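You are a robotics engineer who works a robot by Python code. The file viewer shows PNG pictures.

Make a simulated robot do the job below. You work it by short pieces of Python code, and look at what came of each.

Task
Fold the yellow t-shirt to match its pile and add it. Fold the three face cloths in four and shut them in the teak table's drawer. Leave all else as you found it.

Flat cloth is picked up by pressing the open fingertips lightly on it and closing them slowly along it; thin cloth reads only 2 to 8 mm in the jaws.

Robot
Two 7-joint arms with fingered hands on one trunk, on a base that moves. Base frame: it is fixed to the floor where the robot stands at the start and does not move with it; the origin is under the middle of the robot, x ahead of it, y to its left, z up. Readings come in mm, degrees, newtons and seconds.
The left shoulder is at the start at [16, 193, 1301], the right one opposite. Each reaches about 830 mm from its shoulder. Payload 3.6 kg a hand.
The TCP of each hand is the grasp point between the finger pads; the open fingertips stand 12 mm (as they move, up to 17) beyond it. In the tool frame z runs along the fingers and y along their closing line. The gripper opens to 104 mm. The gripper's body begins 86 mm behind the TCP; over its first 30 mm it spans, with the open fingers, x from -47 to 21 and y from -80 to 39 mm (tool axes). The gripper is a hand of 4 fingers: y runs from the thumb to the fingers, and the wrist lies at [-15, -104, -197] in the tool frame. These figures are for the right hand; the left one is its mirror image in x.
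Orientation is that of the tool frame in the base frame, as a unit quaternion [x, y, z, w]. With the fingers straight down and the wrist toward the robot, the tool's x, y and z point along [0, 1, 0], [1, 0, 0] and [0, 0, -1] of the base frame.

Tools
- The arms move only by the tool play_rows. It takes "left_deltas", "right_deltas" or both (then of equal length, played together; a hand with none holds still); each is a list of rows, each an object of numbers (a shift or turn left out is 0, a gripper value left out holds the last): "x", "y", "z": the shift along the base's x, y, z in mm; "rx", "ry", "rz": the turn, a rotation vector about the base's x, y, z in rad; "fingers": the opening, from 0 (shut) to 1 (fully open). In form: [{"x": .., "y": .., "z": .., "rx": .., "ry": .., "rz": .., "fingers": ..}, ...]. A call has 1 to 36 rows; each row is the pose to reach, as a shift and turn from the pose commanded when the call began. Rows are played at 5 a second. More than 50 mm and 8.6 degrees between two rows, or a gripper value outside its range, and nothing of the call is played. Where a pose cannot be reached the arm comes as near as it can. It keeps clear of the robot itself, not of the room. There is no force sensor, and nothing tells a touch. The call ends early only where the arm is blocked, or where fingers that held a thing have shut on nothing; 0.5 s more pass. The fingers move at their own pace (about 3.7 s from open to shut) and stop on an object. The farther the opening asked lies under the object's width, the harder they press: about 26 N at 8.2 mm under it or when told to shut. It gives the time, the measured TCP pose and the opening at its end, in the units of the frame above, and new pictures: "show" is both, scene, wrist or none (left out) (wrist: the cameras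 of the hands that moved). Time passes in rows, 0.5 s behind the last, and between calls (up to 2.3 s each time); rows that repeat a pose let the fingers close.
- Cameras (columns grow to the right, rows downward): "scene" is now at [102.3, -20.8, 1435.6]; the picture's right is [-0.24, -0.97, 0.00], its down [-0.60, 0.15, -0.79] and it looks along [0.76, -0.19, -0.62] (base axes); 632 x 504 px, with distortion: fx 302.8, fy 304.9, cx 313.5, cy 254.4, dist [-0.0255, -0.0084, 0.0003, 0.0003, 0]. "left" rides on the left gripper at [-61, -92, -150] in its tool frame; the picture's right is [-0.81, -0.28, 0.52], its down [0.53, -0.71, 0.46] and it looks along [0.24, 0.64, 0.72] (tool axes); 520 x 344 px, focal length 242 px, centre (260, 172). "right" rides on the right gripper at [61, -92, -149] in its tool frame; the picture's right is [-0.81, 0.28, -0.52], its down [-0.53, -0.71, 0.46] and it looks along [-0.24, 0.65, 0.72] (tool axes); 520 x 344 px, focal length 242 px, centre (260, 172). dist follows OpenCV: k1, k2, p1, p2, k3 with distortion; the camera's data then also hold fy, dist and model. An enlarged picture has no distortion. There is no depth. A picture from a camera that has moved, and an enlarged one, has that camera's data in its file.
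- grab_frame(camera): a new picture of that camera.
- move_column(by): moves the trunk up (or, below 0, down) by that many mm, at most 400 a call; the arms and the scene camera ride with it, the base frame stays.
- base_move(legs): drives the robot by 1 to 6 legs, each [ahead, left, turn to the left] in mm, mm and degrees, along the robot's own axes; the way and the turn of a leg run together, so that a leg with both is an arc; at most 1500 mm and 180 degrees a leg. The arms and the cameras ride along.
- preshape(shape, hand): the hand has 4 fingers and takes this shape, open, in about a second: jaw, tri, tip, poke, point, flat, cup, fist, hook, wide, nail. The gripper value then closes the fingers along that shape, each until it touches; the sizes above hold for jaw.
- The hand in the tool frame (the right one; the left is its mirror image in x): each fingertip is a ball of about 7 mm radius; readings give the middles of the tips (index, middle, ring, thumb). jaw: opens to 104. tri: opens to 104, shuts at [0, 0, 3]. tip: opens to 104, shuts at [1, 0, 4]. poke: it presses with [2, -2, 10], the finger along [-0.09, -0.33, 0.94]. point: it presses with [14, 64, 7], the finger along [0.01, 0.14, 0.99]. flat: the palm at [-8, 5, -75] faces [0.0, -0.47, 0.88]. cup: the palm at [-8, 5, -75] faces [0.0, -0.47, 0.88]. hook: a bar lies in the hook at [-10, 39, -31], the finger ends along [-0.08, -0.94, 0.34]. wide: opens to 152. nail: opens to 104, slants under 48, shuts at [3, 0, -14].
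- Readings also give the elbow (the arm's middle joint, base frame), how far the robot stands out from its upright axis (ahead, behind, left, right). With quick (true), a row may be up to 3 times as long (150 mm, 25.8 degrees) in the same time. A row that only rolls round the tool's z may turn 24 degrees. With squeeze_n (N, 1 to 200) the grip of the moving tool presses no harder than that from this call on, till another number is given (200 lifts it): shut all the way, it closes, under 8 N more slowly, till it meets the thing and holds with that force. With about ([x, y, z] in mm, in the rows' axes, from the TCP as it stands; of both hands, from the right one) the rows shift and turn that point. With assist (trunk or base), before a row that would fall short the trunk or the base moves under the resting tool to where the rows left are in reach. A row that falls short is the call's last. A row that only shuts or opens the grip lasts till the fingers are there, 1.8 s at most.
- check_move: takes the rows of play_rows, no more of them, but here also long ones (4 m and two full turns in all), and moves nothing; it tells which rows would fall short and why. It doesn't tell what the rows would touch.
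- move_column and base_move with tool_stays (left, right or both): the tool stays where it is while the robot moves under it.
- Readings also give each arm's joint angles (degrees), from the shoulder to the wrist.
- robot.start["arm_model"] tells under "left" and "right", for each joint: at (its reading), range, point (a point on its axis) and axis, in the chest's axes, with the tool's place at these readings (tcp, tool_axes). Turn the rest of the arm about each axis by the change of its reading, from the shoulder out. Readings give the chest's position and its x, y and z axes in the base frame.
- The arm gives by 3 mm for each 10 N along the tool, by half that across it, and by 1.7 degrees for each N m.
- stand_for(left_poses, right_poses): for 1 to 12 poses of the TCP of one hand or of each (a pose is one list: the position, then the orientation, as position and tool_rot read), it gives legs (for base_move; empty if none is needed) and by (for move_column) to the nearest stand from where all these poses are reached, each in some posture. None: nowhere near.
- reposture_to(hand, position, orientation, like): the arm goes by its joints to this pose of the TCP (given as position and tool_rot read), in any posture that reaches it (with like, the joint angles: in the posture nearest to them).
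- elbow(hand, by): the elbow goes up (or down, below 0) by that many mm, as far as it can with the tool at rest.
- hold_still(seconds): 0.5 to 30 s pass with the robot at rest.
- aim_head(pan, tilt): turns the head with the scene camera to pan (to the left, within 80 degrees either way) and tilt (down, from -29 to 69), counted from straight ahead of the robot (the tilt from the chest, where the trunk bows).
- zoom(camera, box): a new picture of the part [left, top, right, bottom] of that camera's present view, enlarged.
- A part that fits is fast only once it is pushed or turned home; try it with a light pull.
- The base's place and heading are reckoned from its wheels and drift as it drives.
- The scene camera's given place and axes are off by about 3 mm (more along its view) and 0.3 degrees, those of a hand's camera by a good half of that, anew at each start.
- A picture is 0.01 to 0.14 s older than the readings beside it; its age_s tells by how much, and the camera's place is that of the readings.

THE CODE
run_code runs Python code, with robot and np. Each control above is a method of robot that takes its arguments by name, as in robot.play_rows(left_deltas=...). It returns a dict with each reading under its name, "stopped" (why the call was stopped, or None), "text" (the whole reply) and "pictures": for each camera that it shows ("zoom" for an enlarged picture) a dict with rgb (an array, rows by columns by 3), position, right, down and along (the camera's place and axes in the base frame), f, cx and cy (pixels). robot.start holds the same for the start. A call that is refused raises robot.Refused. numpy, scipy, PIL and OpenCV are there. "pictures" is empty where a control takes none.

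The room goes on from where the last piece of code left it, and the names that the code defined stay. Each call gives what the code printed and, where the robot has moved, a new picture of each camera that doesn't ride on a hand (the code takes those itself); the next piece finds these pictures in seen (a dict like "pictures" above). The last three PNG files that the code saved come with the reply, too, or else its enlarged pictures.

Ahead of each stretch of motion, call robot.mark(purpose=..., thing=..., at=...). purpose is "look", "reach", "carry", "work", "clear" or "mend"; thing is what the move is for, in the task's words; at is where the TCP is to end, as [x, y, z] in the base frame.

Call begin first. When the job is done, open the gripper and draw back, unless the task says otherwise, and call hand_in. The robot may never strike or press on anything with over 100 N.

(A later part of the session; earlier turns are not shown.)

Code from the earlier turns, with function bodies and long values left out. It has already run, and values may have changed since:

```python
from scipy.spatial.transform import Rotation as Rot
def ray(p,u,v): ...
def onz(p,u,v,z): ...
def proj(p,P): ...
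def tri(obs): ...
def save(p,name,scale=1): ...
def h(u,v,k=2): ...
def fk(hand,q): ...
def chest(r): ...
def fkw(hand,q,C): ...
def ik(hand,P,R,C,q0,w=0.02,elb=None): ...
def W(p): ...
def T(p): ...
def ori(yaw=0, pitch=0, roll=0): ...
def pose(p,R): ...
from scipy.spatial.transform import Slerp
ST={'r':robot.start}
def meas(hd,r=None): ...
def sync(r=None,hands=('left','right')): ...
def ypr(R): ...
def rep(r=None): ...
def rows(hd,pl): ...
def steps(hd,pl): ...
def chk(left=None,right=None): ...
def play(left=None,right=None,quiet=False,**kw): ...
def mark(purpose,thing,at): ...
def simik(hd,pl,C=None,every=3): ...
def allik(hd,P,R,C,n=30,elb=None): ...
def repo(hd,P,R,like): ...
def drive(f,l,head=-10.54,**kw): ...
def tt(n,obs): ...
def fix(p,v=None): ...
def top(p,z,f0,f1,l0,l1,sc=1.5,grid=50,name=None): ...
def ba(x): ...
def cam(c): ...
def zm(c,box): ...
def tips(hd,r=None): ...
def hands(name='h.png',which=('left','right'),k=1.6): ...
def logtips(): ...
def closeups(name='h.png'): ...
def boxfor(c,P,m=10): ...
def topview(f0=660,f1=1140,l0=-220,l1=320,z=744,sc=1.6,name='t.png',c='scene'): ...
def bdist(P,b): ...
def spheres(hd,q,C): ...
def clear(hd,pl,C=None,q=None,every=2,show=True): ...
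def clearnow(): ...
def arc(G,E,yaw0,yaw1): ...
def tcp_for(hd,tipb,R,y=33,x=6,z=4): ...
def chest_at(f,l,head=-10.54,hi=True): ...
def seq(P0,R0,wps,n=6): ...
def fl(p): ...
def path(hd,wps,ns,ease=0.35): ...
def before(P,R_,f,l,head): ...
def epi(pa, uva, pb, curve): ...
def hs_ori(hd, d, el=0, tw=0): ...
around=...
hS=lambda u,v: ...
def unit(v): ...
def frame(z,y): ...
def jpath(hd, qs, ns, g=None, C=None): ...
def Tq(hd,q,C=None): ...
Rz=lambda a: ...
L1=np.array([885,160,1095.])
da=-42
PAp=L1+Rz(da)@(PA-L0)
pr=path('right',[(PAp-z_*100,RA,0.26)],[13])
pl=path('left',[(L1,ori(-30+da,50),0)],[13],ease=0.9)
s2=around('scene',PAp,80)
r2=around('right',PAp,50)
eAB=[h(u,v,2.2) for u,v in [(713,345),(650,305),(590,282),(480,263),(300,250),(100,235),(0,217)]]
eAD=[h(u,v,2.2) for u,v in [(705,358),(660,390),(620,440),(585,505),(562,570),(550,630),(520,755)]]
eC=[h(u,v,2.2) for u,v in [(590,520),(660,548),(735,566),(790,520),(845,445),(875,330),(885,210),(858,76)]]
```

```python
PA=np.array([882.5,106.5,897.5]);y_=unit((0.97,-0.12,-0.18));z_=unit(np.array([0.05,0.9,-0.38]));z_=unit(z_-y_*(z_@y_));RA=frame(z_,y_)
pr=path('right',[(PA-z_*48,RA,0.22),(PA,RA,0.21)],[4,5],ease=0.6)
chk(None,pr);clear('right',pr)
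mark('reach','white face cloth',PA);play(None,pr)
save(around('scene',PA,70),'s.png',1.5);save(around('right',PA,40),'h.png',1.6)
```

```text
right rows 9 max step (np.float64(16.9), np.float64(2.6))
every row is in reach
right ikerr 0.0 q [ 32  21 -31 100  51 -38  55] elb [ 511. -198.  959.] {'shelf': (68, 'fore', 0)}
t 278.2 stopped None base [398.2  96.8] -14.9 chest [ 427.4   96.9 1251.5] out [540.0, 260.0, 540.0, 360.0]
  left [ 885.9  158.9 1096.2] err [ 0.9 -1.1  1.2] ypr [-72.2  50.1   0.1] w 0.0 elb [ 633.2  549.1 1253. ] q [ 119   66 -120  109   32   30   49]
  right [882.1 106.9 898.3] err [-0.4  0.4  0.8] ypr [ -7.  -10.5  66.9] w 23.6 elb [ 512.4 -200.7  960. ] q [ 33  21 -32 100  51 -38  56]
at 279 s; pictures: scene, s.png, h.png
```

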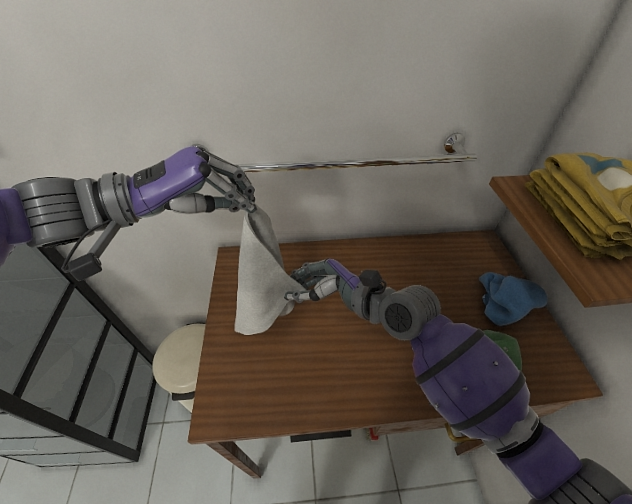

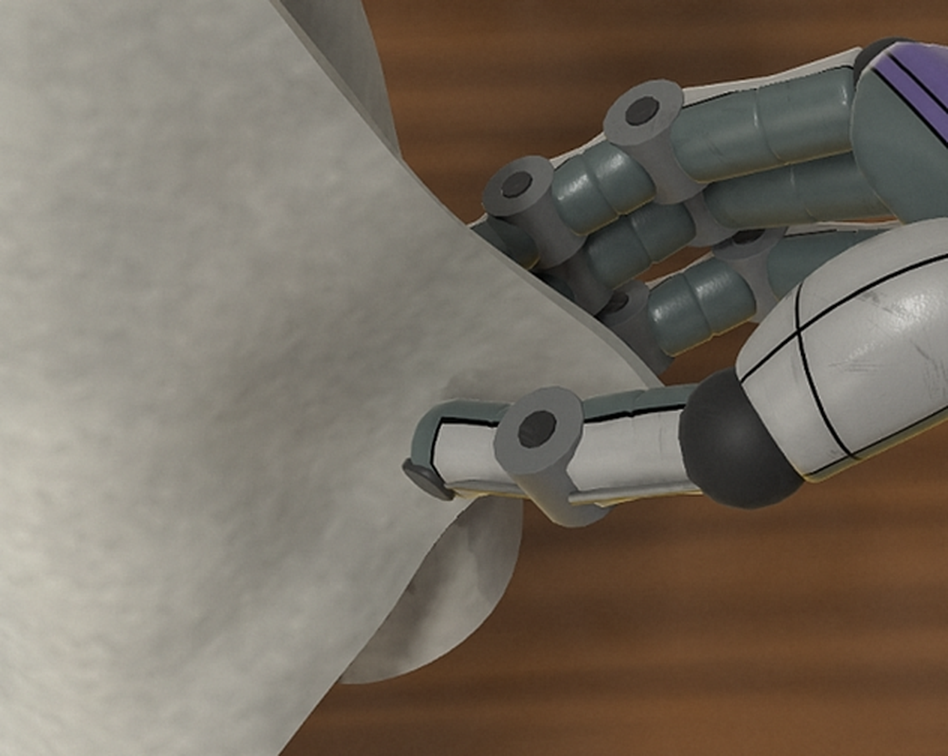

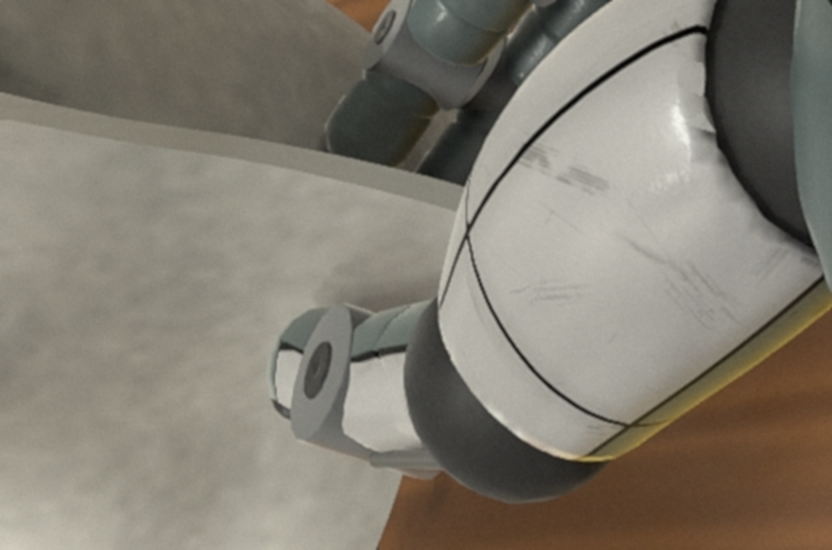

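```python
mark('work','white face cloth',PA)
play(None,[(PA,RA,0.0)])
save(around('scene',PA,70),'s.png',1.3)
RLs=ori(-30,35,-12);RRs=ori(14,30,0)
pl=path('left',[((860,200,1060),ori(-50,42,-6),0),((825,212,1012),RLs,0)],[7,8])
pr=path('right',[((858,50,935),Slerp([0,1],Rot.from_matrix(np.array([RA,RRs])))(0.47).as_matrix(),0),((825,13,1012),RRs,0)],[7,8])
print([round(float(np.linalg.norm(a[0]-b[0]))) for a,b in zip(pl,pr)])
chk(pl,pr);clear('right',pr);clear('left',pl)
```

```text
t 280.5 stopped None base [398.2  96.8] -14.9 chest [ 427.4   96.9 1251.5] out [530.0, 260.0, 540.0, 360.0]
  left [ 885.9  158.9 1096.1] err [ 0.9 -1.1  1.1] ypr [-72.2  50.1   0.1] w 0.0 elb [ 633.2  549.1 1253. ] q [ 119   66 -120  109   32   30   49]
  right [882.1 106.9 898.7] err [-0.4  0.4  1.2] ypr [ -7.  -10.5  66.9] w 0.0 elb [ 512.4 -200.7  960. ] q [ 33  21 -32 100  51 -38  56]
[201, 198, 196, 195, 195, 196, 195, 193, 191, 189, 189, 190, 192, 195, 199]
left rows 15 max step (np.float64(9.6), np.float64(2.8))
right rows 15 max step (np.float64(13.0), np.float64(5.1))
every row is in reach
right ikerr 4.7 q [ 34  32 -38 142  -2 -72  38] elb [ 507. -253.  983.] {}
left ikerr 0.1 q [ 121   80 -136  138  143   26  -59] elb [ 561.  584. 1238.] {}
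at 281 s; pictures: scene, s.png
```

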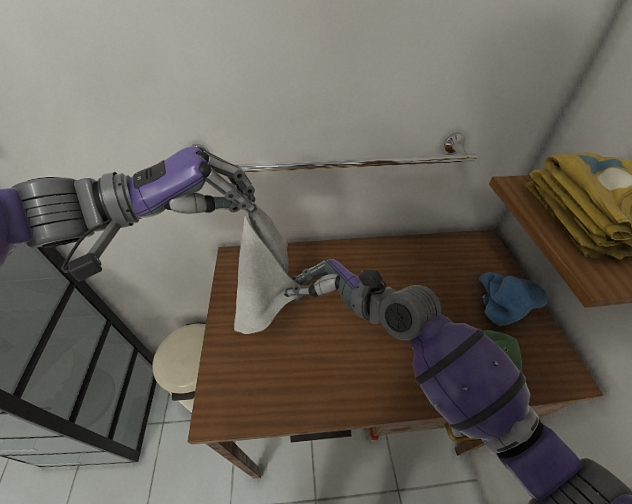

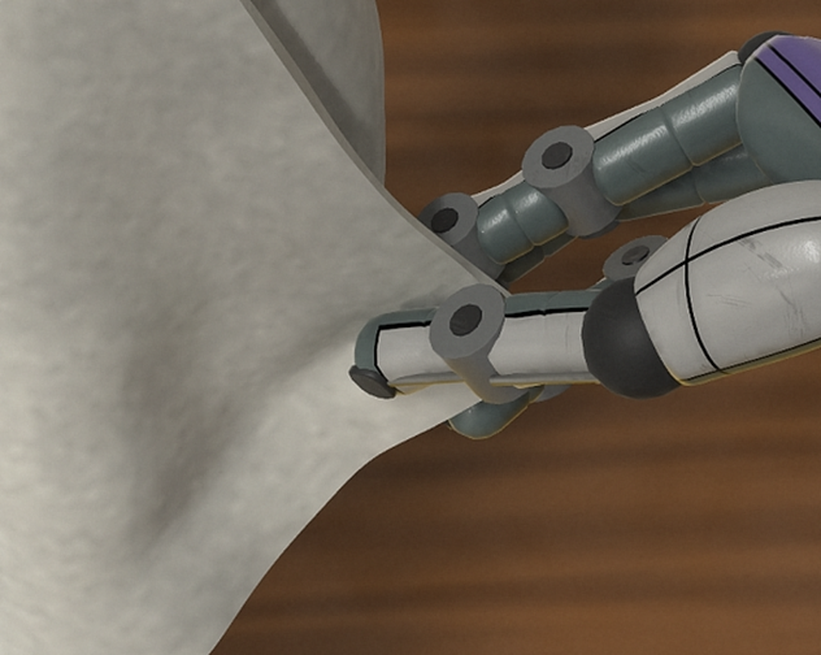

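```python
RLs=ori(-28,42,-10);RRs=ori(14,36,0)
for mid in [((890,172,1068),ori(-40,55,-8)),((890,172,1068),ori(-45,58,-15)),((890,172,1068),ori(-45,50,-25))]:
    pl=path('left',[(*mid,0),((850,212,1010),RLs,0)],[8,8]);simik('left',pl,every=4);print()
pr=path('right',[((875,40,932),Slerp([0,1],Rot.from_matrix(np.array([RA,RRs])))(0.5).as_matrix(),0),((850,13,1010),RRs,0)],[8,8])
print([round(float(np.linalg.norm(a[0]-b[0]))) for a,b in zip(pl,pr)]);clear('right',pr)
```

```text
0 [ 116.   67. -117.  112.   36.   27.   44.] 0.0 elb [ 624.7  554.4 1244.4]
4 [ 95.  72. -98. 120.  70.  18.   6.] 0.0 elb [ 599.9  565.6 1207. ]
8 [ 90.  73. -99. 125. 109.  25. -33.] 0.0 elb [ 593.4  567.4 1198. ]
12 [  90.   76. -104.  130.  123.   28.  -47.] 0.0 elb [ 574.9  576.2 1202.8]
15 [  90.   78. -107.  134.  133.   31.  -56.] 0.0 elb [ 563.7  580.8 1205.9]

0 [ 116.   67. -118.  110.   35.   29.   45.] 0.0 elb [ 627.9  552.3 1245.7]
4 [ 104.   69. -109.  113.   51.   28.   29.] 0.0 elb [ 615.   558.9 1219.2]
8 [  94.   71. -103.  117.   71.   27.    8.] 0.0 elb [ 601.1  564.2 1201.7]
12 [  91.   77. -105.  127.  108.   25.  -31.] 0.0 elb [ 574.2  576.7 1204.5]
15 [  94.   78. -111.  134.  132.   32.  -55.] 0.0 elb [ 565.8  580.4 1208.7]

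0 [ 118.   66. -120.  109.   33.   30.   49.] 0.0 elb [ 630.8  550.4 1249.8]
4 [ 113.   67. -118.  109.   40.   30.   48.] 0.0 elb [ 627.8  552.3 1237.9]
8 [ 107.   69. -114.  112.   50.   25.   40.] 0.0 elb [ 614.9  559.4 1224. ]
12 [  96.   77. -107.  126.  104.   19.  -22.] 0.0 elb [ 575.6  577.1 1211.4]
15 [  98.   78. -115.  134.  131.   33.  -54.] 0.0 elb [ 568.9  579.8 1212.7]

[202, 199, 197, 196, 194, 193, 192, 190, 187, 184, 181, 181, 183, 187, 193, 199]
right ikerr 0.0 q [ 31  31 -37 138  -7 -62  39] elb [ 494. -249.  978.] {}
at 281 s; pictures: none, as the robot has not moved
```

```python
for mid in [((900,135,1090),ori(-35,55,0)),((895,150,1085),ori(-38,54,3)),((895,150,1085),ori(-38,54,8))]:
    pl=path('left',[(*mid,0),((850,212,1010),RLs,0)],[9,8]);simik('left',pl,every=4);print()
pl=path('left',[((890,172,1068),ori(-45,50,-8),0),((850,212,1010),RLs,0),((850,212,950),None,0),((1000,212,840),None,0),((930,212,850),None,0),((840,212,768),ori(-35,45,0),0)],[6,6,4,6,4,6])
t_=chk(pl)
```

```text
0 [ 115.   68. -116.  113.   37.   25.   42.] 0.0 elb [ 624.3  554.6 1243.2]
4 [  99.   69. -101.  125.  111.   19.  -36.] 0.0 elb [ 616.9  557.1 1212.2]
8 [ 102.   62. -110.  133.  139.   47.  -65.] 0.0 elb [ 647.4  536.7 1210.7]
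12 [ 101.   69. -112.  134.  139.   41.  -62.] 0.0 elb [ 614.3  558.4 1211.4]
16 [  97.   78. -114.  134.  131.   33.  -54.] 0.0 elb [ 568.2  579.9 1211.9]

0 [ 115.   68. -116.  113.   37.   25.   42.] 0.0 elb [ 623.4  555.1 1243.8]
4 [ 97.  71. -99. 125. 107.  16. -34.] 0.0 elb [ 606.8  562.5 1210.7]
8 [ 101.   65. -109.  133.  138.   44.  -66.] 0.0 elb [ 631.3  548.  1210.6]
12 [  99.   71. -111.  134.  138.   39.  -62.] 0.0 elb [ 604.3  563.8 1210.3]
16 [  96.   78. -113.  134.  132.   32.  -55.] 0.0 elb [ 567.3  580.1 1210.7]

0 [ 115.   68. -115.  113.   37.   24.   42.] 0.0 elb [ 622.3  555.8 1243. ]
4 [ 103.   70. -105.  127.  117.   20.  -44.] 0.0 elb [ 610.4  561.5 1219.3]
8 [ 104.   63. -113.  135.  141.   52.  -71.] 0.0 elb [ 643.4  540.  1213.7]
12 [ 102.   70. -114.  136.  139.   43.  -65.] 0.0 elb [ 611.   560.5 1213.3]
16 [  98.   78. -116.  134.  131.   33.  -54.] 0.0 elb [ 569.1  579.7 1213.1]

left rows 32 max step (np.float64(43.5), np.float64(3.6))
every row is in reach
at 281 s; pictures: scene
```

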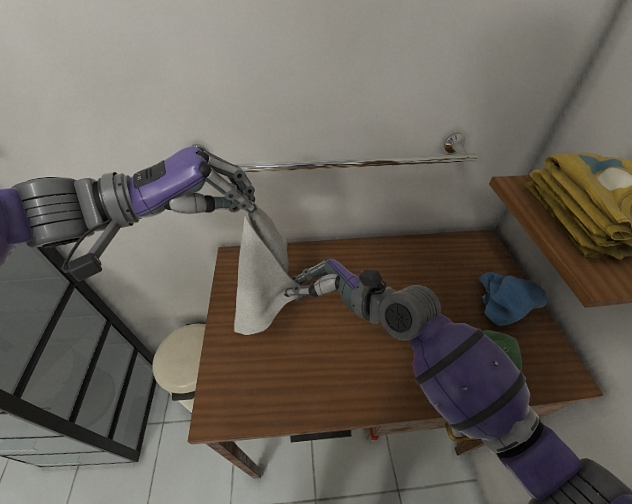

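```python
pl=path('left',[((880,186,1066),ori(-48,48,-6),0),((850,213,1010),RLs,0)],[7,7])
pr=path('right',[((872,42,935),Slerp([0,1],Rot.from_matrix(np.array([RA,RRs])))(0.5).as_matrix(),0),((850,12,1010),RRs,0)],[7,7])
print([round(float(np.linalg.norm(a[0]-b[0]))) for a,b in zip(pl,pr)])
if 'every row' in chk(pl,pr):
    mark('work','white face cloth',(850,112,1010));play(pl,pr);hands();save(around('scene',(850,112,900),170),'s.png',1.5)
```

```text
[201, 198, 197, 196, 196, 196, 195, 193, 190, 188, 188, 191, 196, 201]
left rows 14 max step (np.float64(11.6), np.float64(2.9))
right rows 14 max step (np.float64(13.7), np.float64(5.6))
every row is in reach
t 284.6 stopped None base [398.2  96.8] -14.9 chest [ 427.    97.2 1252.4] out [480.0, 260.0, 560.0, 420.0]
  left [ 850.7  211.9 1010.8] err [ 0.7 -1.1  0.8] ypr [-28.4  41.7  -9.6] w 0.0 elb [ 558.2  580.9 1199. ] q [ 81  79 -96 134 135  29 -60]
  right [ 849.3   12.6 1010.8] err [-0.7  0.6  0.8] ypr [13.8 35.9  0.1] w 0.0 elb [ 495.6 -252.6  981. ] q [ 31  32 -37 138  -7 -62  40]
at 285 s; pictures: scene, h.png, s.png
```

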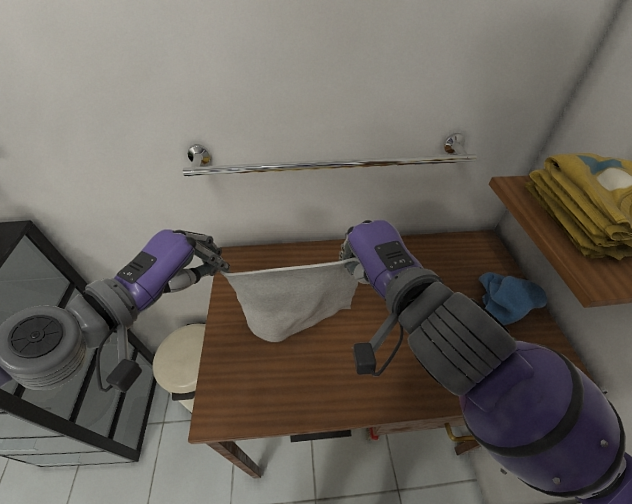

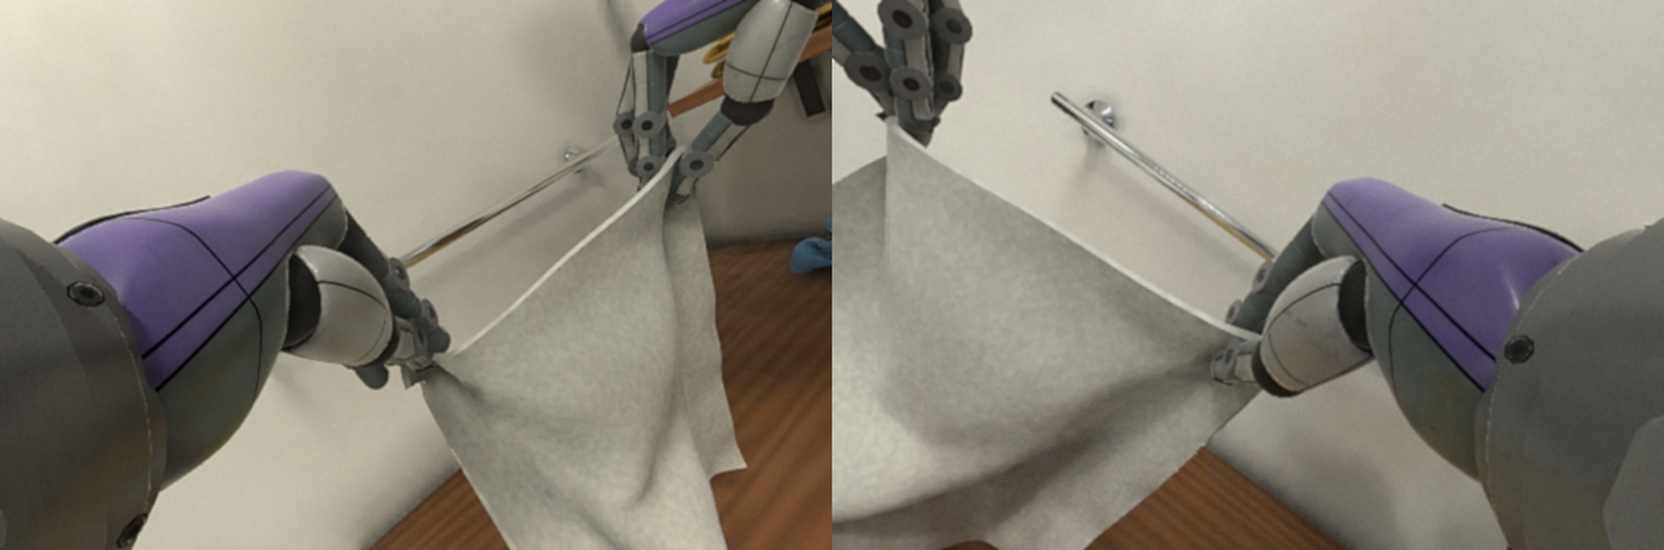

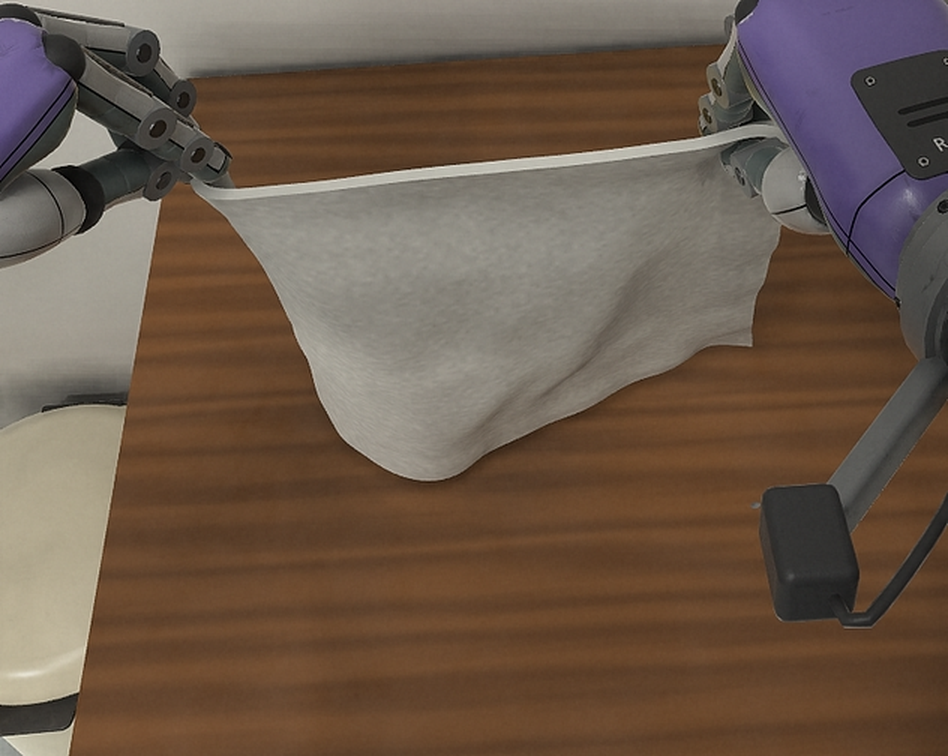

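```python
a,b=hands();s2=around('scene',(860,112,860),150);save(s2,'s.png',1.5)
```

```text
at 288 s; pictures: h.png, s.png
```

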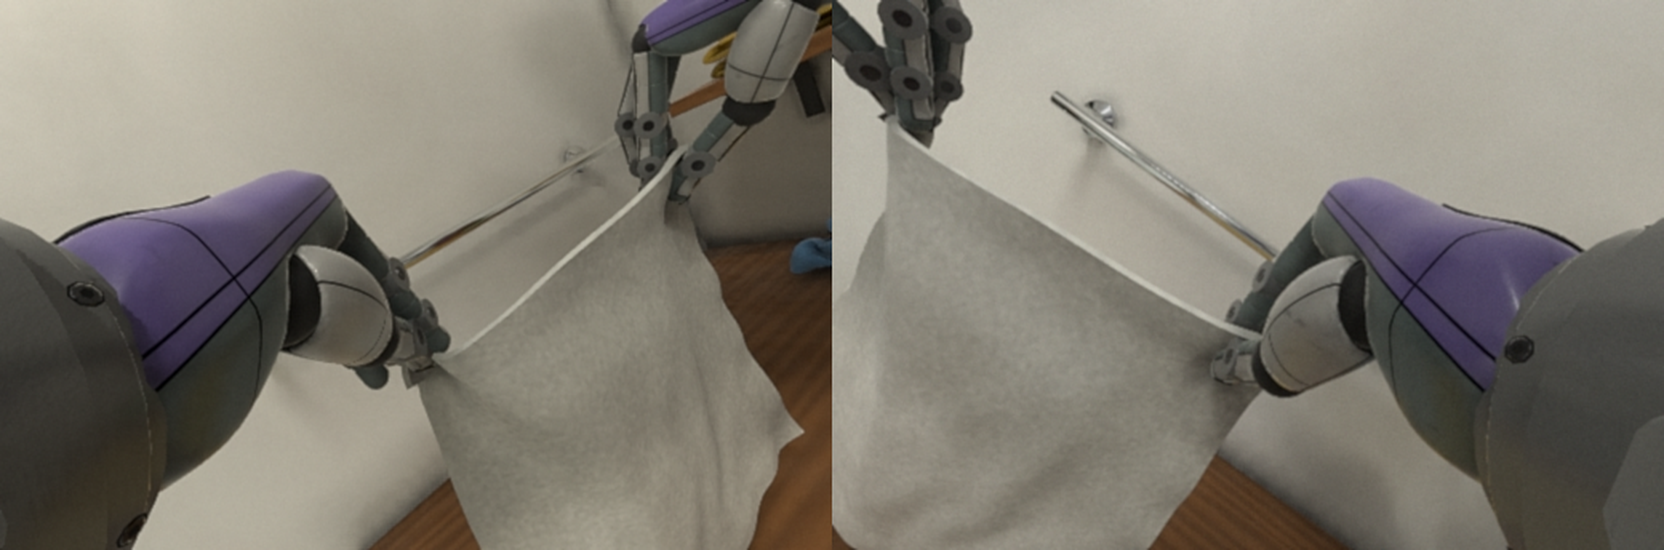

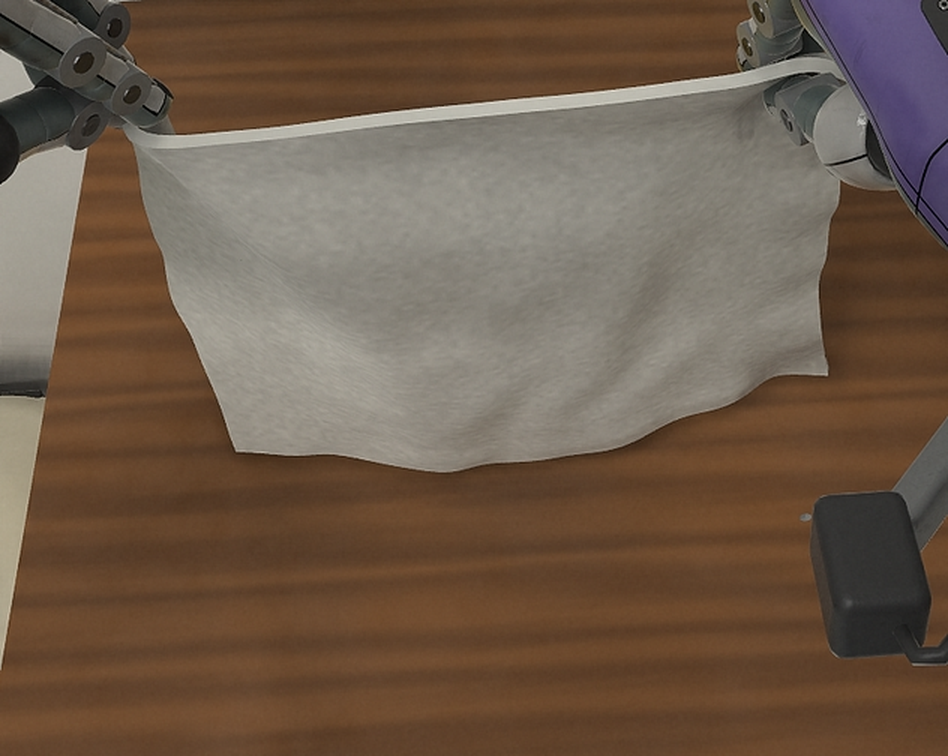

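```python
D=tt('D',[(s2,*h(828,376,1.5)),(a,*h(803,432,1.6))])
for uv in [(236,451),(445,471),(620,447)]: print(T(onz(s2,*h(*uv,1.5),D[2])))
Atop=tt('Atop',[(a,*h(683,148,1.6)),(s2,*h(860,70,1.5))])
```

```text
D [855.9 -25.7 788.1] [8.9 8.9]
[851.3 215.4 788.1]
[836.1 132.1 788.1]
[841.   62.1 788.1]
Atop [ 835.9   -4.3 1023.4] [3.9 3.9]
at 288 s; pictures: none, as the robot has not moved
```

```python
fz=[(815,978),(835,938),(905,880),(1008,818)];ns=[4,3,4,6]
pl=path('left',[((f,213,z),ori(-28,42,-10),0) for f,z in fz],ns,ease=0.6)
pr=path('right',[((f,12,z),ori(14,40,0),0) for f,z in fz],ns,ease=0.6)
t_=chk(pl,pr);clear('right',pr);clear('left',pl)
if 'every row' in t_:
    mark('work','white face cloth',(1008,112,818));play(pl,pr);hands();q=topview(740,1080,-60,290,744,2.4)
```

```text
left rows 17 max step (np.float64(24.9), np.float64(0.0))
right rows 17 max step (np.float64(24.9), np.float64(1.0))
every row is in reach
right ikerr 0.0 q [ 38  12 -33  74 -31 -11  52] elb [ 546. -154.  960.] {}
left ikerr 0.0 q [  76   42 -105   68   82   34    3] elb [ 676.  459. 1096.] {}
t 294.0 stopped None base [398.2  96.8] -14.9 chest [ 427.    96.9 1252.2] out [640.0, 260.0, 450.0, 310.0]
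  left [1008.9  211.9  819.2] err [ 0.9 -1.1  1.2] ypr [-28.4  41.8  -9.7] w 0.0 elb [ 669.9  461.3 1091. ] q [  73   42 -100   68   78   31    4]
  right [1007.7   13.1  818.3] err [-0.3  1.1  0.3] ypr [13.8 39.8  0.1] w 0.0 elb [ 546.1 -152.7  959. ] q [ 38  12 -32  74 -30 -12  51]
at 294 s; pictures: scene, h.png, t.png
```

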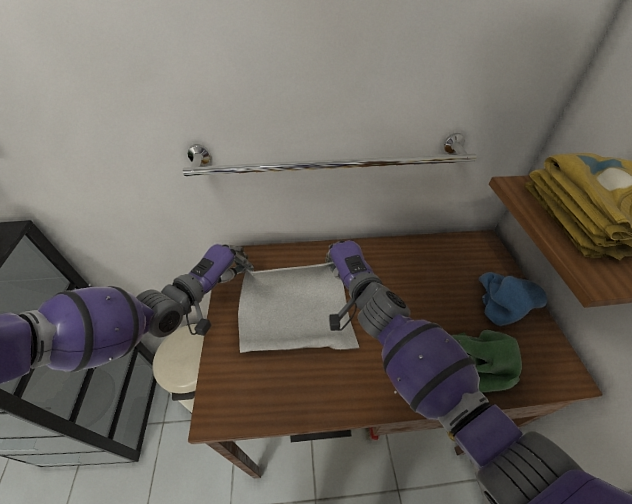

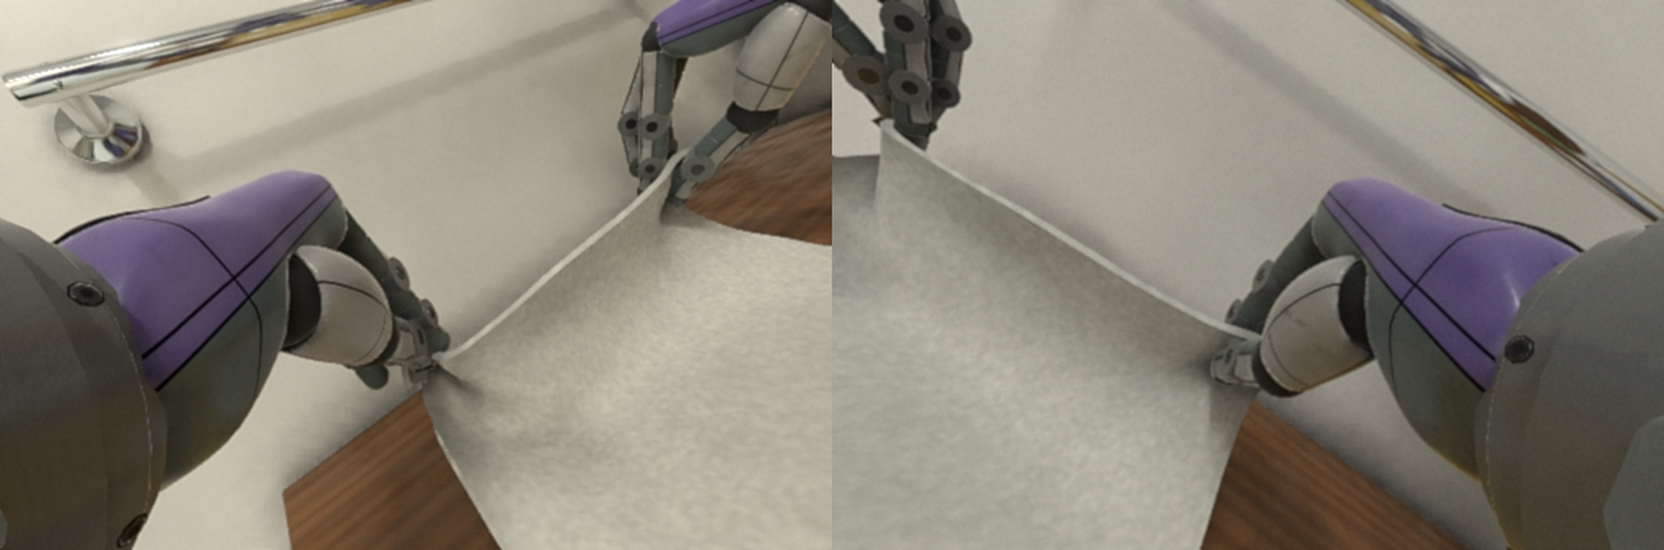

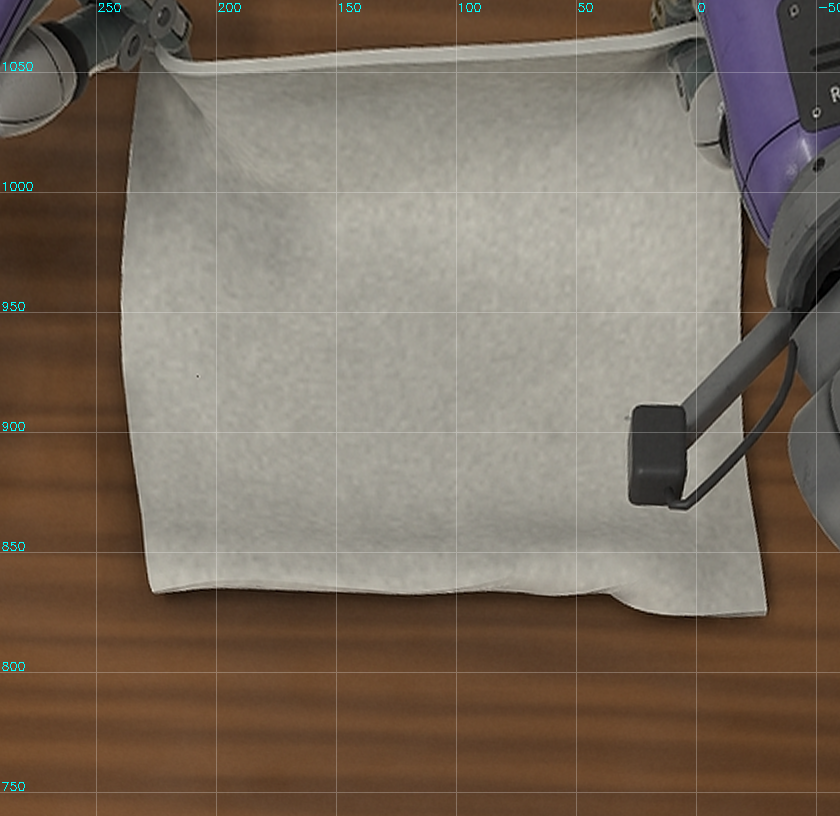

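```python
q=zm('scene',boxfor('scene',[[810,-40,744],[880,240,744],[810,240,744],[880,-40,744]],2));save(q,'s.png',2)
```

```text
at 294 s; pictures: s.png
```

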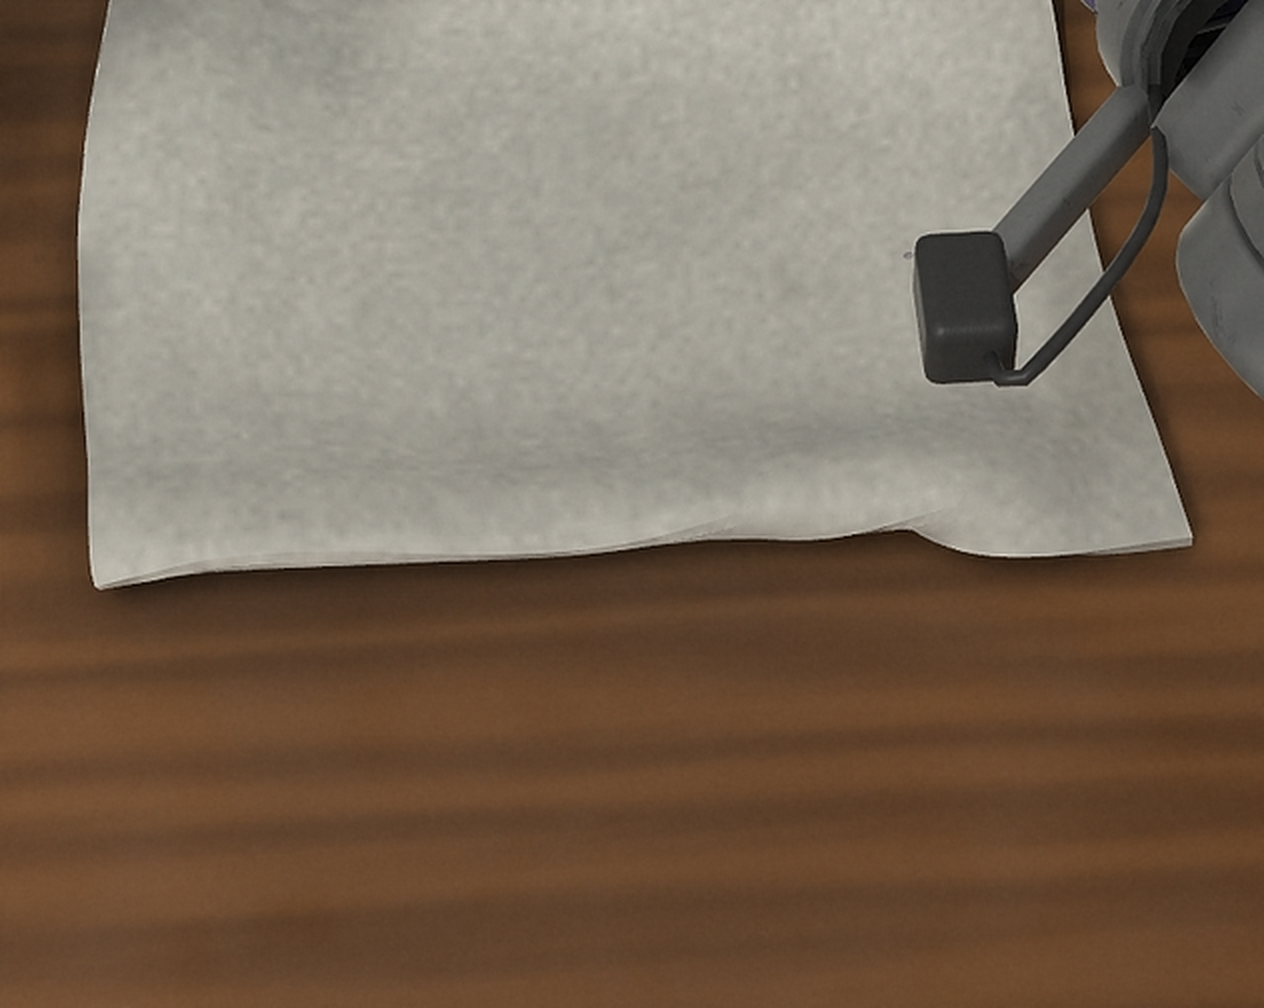

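```python
pl=path('left',[((1038,213,816),None,0)],[3]);pr=path('right',[((1038,12,816),None,0)],[3])
if 'every row' in chk(pl,pr):
    mark('work','white face cloth',(1038,112,816));play(pl,pr);q=topview(760,1100,-60,290,744,2.4)
```

```text
left rows 3 max step (np.float64(11.6), np.float64(0.0))
right rows 3 max step (np.float64(11.6), np.float64(0.0))
every row is in reach
t 295.2 stopped None base [398.2  96.8] -14.9 chest [ 427.1   97.  1252.2] out [670.0, 260.0, 420.0, 300.0]
  left [1038.8  211.8  817.1] err [ 0.8 -1.2  1.1] ypr [-28.4  41.8  -9.7] w 0.0 elb [ 687.8  436.2 1089. ] q [  76   37 -103   58   73   32   14]
  right [1037.2   12.4  816.6] err [-0.8  0.4  0.6] ypr [13.8 39.8  0.1] w 0.0 elb [ 573.  -138.5  969. ] q [ 43   9 -31  66 -30  -8  50]
at 295 s; pictures: scene, t.png
```

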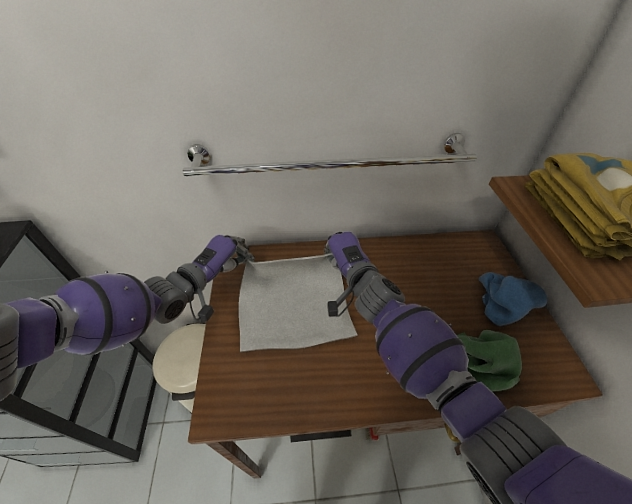

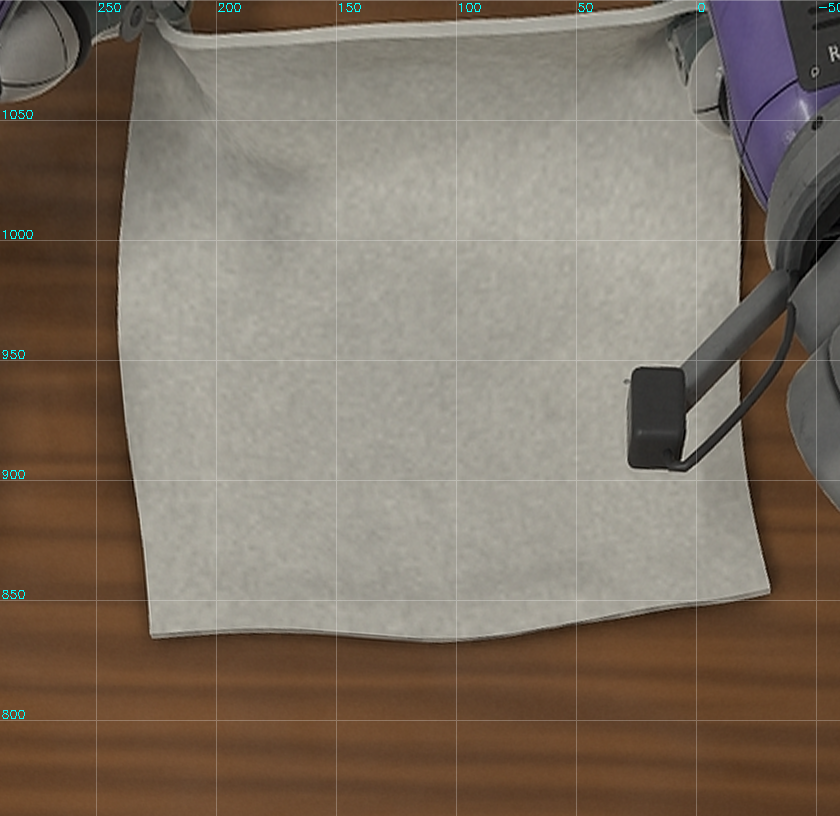

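```python
RLf=ori(-30,45,0);RRf=ori(16,45,0)
pl=path('left',[((980,211,836),None,0),((905,208,816),RLf,0),((850,206,768),None,0)],[4,4,5],ease=0.7)
pr=path('right',[((988,10,836),None,0),((922,6,816),RRf,0),((873,4,768),None,0)],[4,4,5],ease=0.7)
t_=chk(pl,pr);clear('right',pr);clear('left',pl)
if 'every row' in t_:
    mark('work','white face cloth',(860,105,768));play(pl,pr);hands();q=topview(760,1040,-70,280,748,2.6)
```

```text
left rows 13 max step (np.float64(21.0), np.float64(2.3))
right rows 13 max step (np.float64(18.7), np.float64(1.3))
every row is in reach
right ikerr 0.0 q [ 10   5 -14  86 -39   9  41] elb [ 404. -116.  934.] {'table': (30, 'wrist', 12)}
left ikerr 0.0 q [ 53  49 -99  90  95  51 -36] elb [ 594.  496. 1054.] {'table': (31, 'wrist', 12)}
t 298.4 stopped None base [398.2  96.8] -14.9 chest [ 427.1   97.1 1252.4] out [500.0, 260.0, 480.0, 270.0]
  left [851.1 205.  768.7] err [ 1.1 -1.   0.7] ypr [-30.3  44.9   0.1] w 0.0 elb [ 593.3  495.9 1053. ] q [ 53  49 -98  90  95  50 -37]
  right [872.4   4.7 768.9] err [-0.6  0.7  0.9] ypr [15.8 45.2  0. ] w 0.0 elb [ 402.9 -110.2  934. ] q [ 10   4 -13  87 -44   9  45]
at 298 s; pictures: scene, h.png, t.png
```

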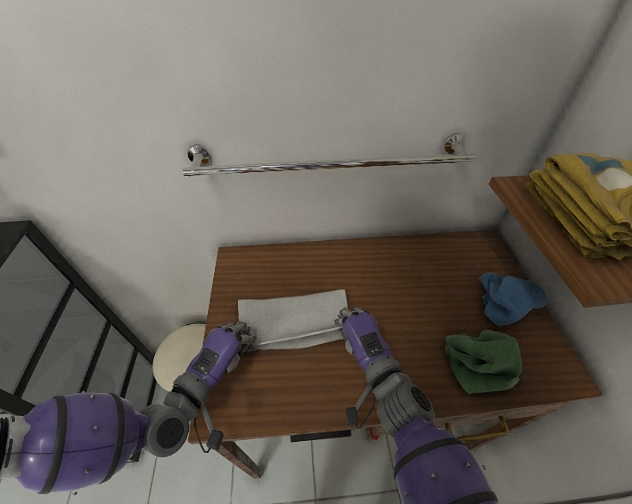

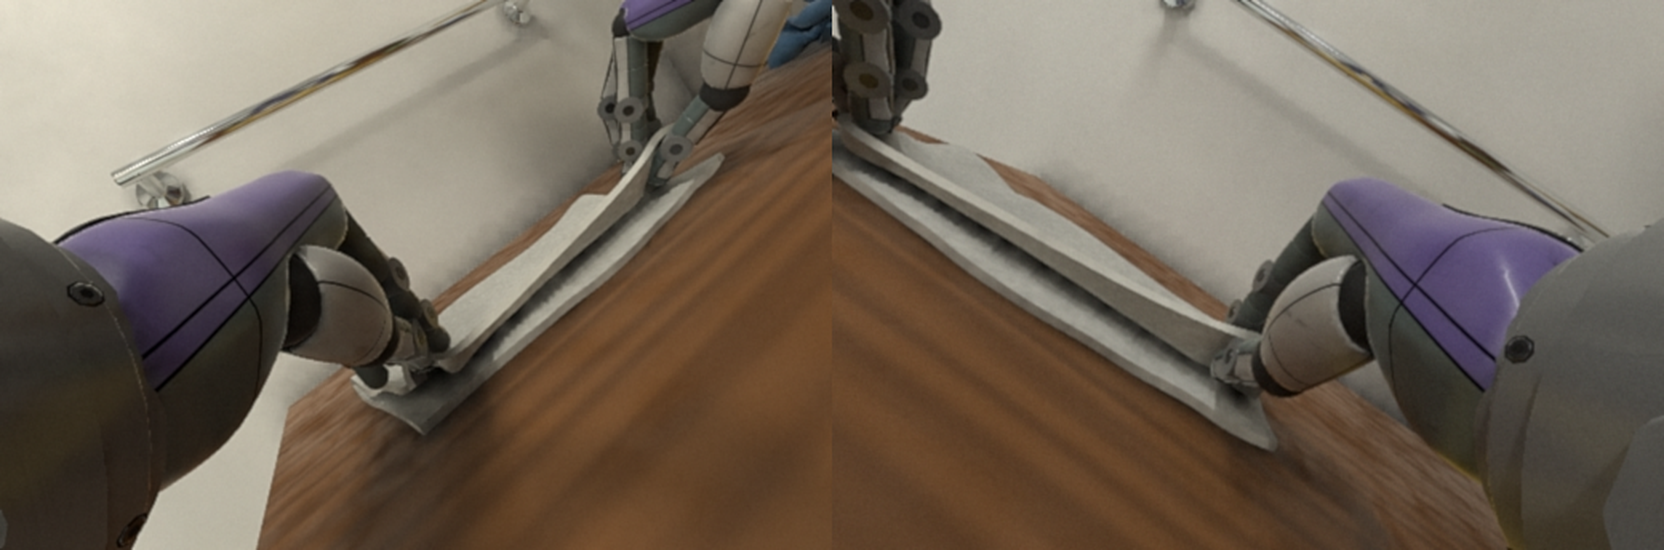

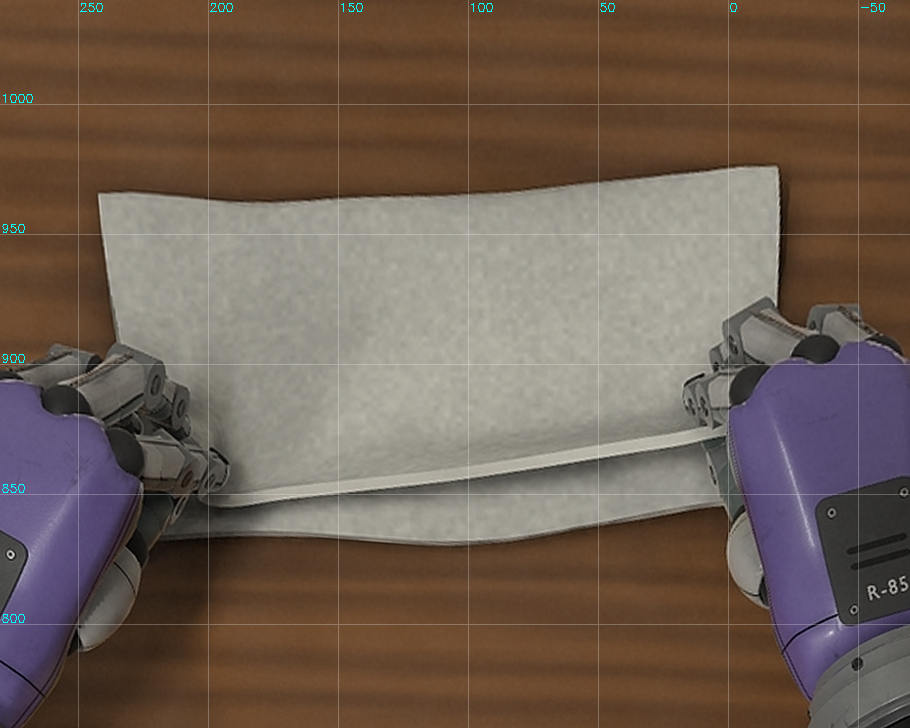

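```python
pl=path('left',[((847,207,767),None,0.14),((812,225,772),None,0.2),((770,280,840),ori(-30,42,0),0.24)],[3,3,6],ease=0.6)
RP=ori(93,0,0);PM=np.array([903,105,757.])
pr=path('right',[((869,3,767),None,0.14),((828,-10,772),None,0.2),((815,-15,825),ori(35,32,0),0.45)],[3,3,6],ease=0.6)
t_=chk(pl,pr);clear('right',pr);clear('left',pl)
pr2=path('right',[((815,-15,825),ori(35,32,0),0.45),(PM+[0,0,40],RP,0.62),(PM,RP,0.62)],[6,10,3]);chk(None,pr2);clear('right',pr2)
```

```text
left rows 12 max step (np.float64(20.0), np.float64(0.5))
right rows 12 max step (np.float64(19.3), np.float64(3.8))
every row is in reach
right ikerr 0.0 q [ 27  49 -50 111 -16 -12  55] elb [ 460. -321. 1028.] {'table': (29, 'wrist', 2)}
left ikerr 0.0 q [  50   73 -100  115   93   52  -40] elb [ 537.  573. 1140.] {'table': (30, 'wrist', 2)}
right rows 19 max step (np.float64(22.2), np.float64(6.6))
every row is in reach
right ikerr 0.0 q [  96   -2 -145   43    3   39   76] elb [ 729.  -92. 1148.] {'shelf': (20, 'fore', 8), 'table': (40, 'knuckle', 18)}
at 298 s; pictures: scene
```

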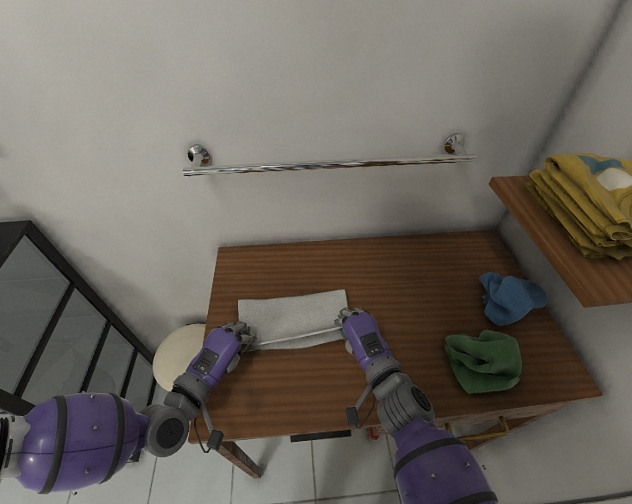

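```python
pr=path('right',[((869,3,767),None,0.14),((828,-10,772),None,0.2),((822,-12,835),ori(12,20,0),0.45)],[3,3,6],ease=0.6)
clear('right',pr)
C0=chest(ST['r'])
for dz in (0,-60,-110):
    C_=(C0[0]+[0,0,dz],C0[1])
    pr2=path('right',[((822,-12,835),ori(12,20,0),0.45),((865,60,815),ori(50,3,0),0.6),(PM+[0,0,35],RP,0.62),(PM,RP,0.62)],[6,6,6,3]);clear('right',pr2,C=C_)
print(ST['r']['text'])
```

```text
right ikerr 0.0 q [ 18  29 -35 120  -8 -50  36] elb [ 432. -234.  964.] {'table': (29, 'wrist', 2)}
right ikerr 0.0 q [ 68   4 -56  43  78 -64 -78] elb [ 672. -110. 1045.] {'shelf': (53, 'elbow', 14), 'table': (40, 'knuckle', 20)}
right ikerr 0.0 q [ 67   8 -52  58  73 -72 -67] elb [ 670. -135.  986.] {'shelf': (56, 'elbow', 14), 'table': (40, 'knuckle', 20)}
right ikerr 0.0 q [ 68   9 -47  67  70 -78 -61] elb [ 673. -142.  941.] {'table': (40, 'knuckle', 20)}
time_s: 298.4
left_position: [874.2, 45.9, 768.7]
left_tool_rot: [0.84, 0.385, 0.16, 0.347]
left_gripper_width: 0.0
left_shape: jaw
left_fingertips: [[-6.7, 0.5, 3.8], [12.4, 5.8, 5.9], [28.5, -1.0, 1.5], [3.7, -0.2, 2.8]]
left_joint angles: [52.6, 49.4, -97.7, 90.4, 94.8, 50.5, -36.7]
left_elbow: [674.0, 379.0, 1053.0]
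right_position: [858.5, -155.0, 768.9]
right_tool_rot: [0.622, 0.682, 0.284, 0.259]
right_gripper_width: 0.0
right_shape: jaw
right_fingertips: [[7.1, 3.2, 3.5], [-7.2, 3.2, 5.0], [-27.0, -0.3, 0.1], [0.8, -9.4, 3.9]]
right_joint angles: [9.9, 4.1, -13.2, 86.6, -44.4, 9.3, 44.7]
right_elbow: [376.0, -182.0, 934.0]
left joints allow a turn about the tool's z of: [120.0, -150.0]
right joints allow a turn about the tool's z of: [0.0, -280.0]
trunk travel left (down, up): [-472.0, 65.0]
robot x, y, heading: [409.2, 22.3, -14.9]
stands out: [500.0, 260.0, 480.0, 270.0]
chest position: [437.6, 17.3, 1252.4]
chest axes: [[0.9074, -0.2398, -0.3452], [0.2554, 0.9668, -0.0001], [0.3338, -0.0881, 0.9385]]
head pan, tilt: [0.0, 48.1]
at 298 s; pictures: none, as the robot has not moved
```

```python
pl=path('left',[((847,207,767),None,0.14),((812,225,772),None,0.2),((790,275,840),ori(-30,42,0),0.24)],[3,3,6],ease=0.6)
if 'every row' in chk(pl,pr):
    mark('clear','white face cloth',pr[-1][0]);play(pl,pr);q=topview(760,1040,-70,280,748,2.6);hands()
```

```text
left rows 12 max step (np.float64(18.2), np.float64(0.5))
right rows 12 max step (np.float64(19.8), np.float64(4.2))
every row is in reach
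t 301.9 stopped None base [398.2  96.8] -14.9 chest [ 427.1   97.  1252.2] out [480.0, 260.0, 550.0, 420.0]
  left [790.6 273.4 840.6] err [ 0.6 -1.6  0.6] ypr [-30.2  42.1   0.3] w 25.8 elb [ 543.3  568.  1134. ] q [ 51  71 -98 114  95  49 -40]
  right [821.3 -11.4 835.7] err [-0.7  0.6  0.7] ypr [11.9 20.   0. ] w 46.4 elb [ 449.4 -256.1  976. ] q [ 22  34 -41 120 -10 -51  44]
at 302 s; pictures: scene, t.png, h.png
```

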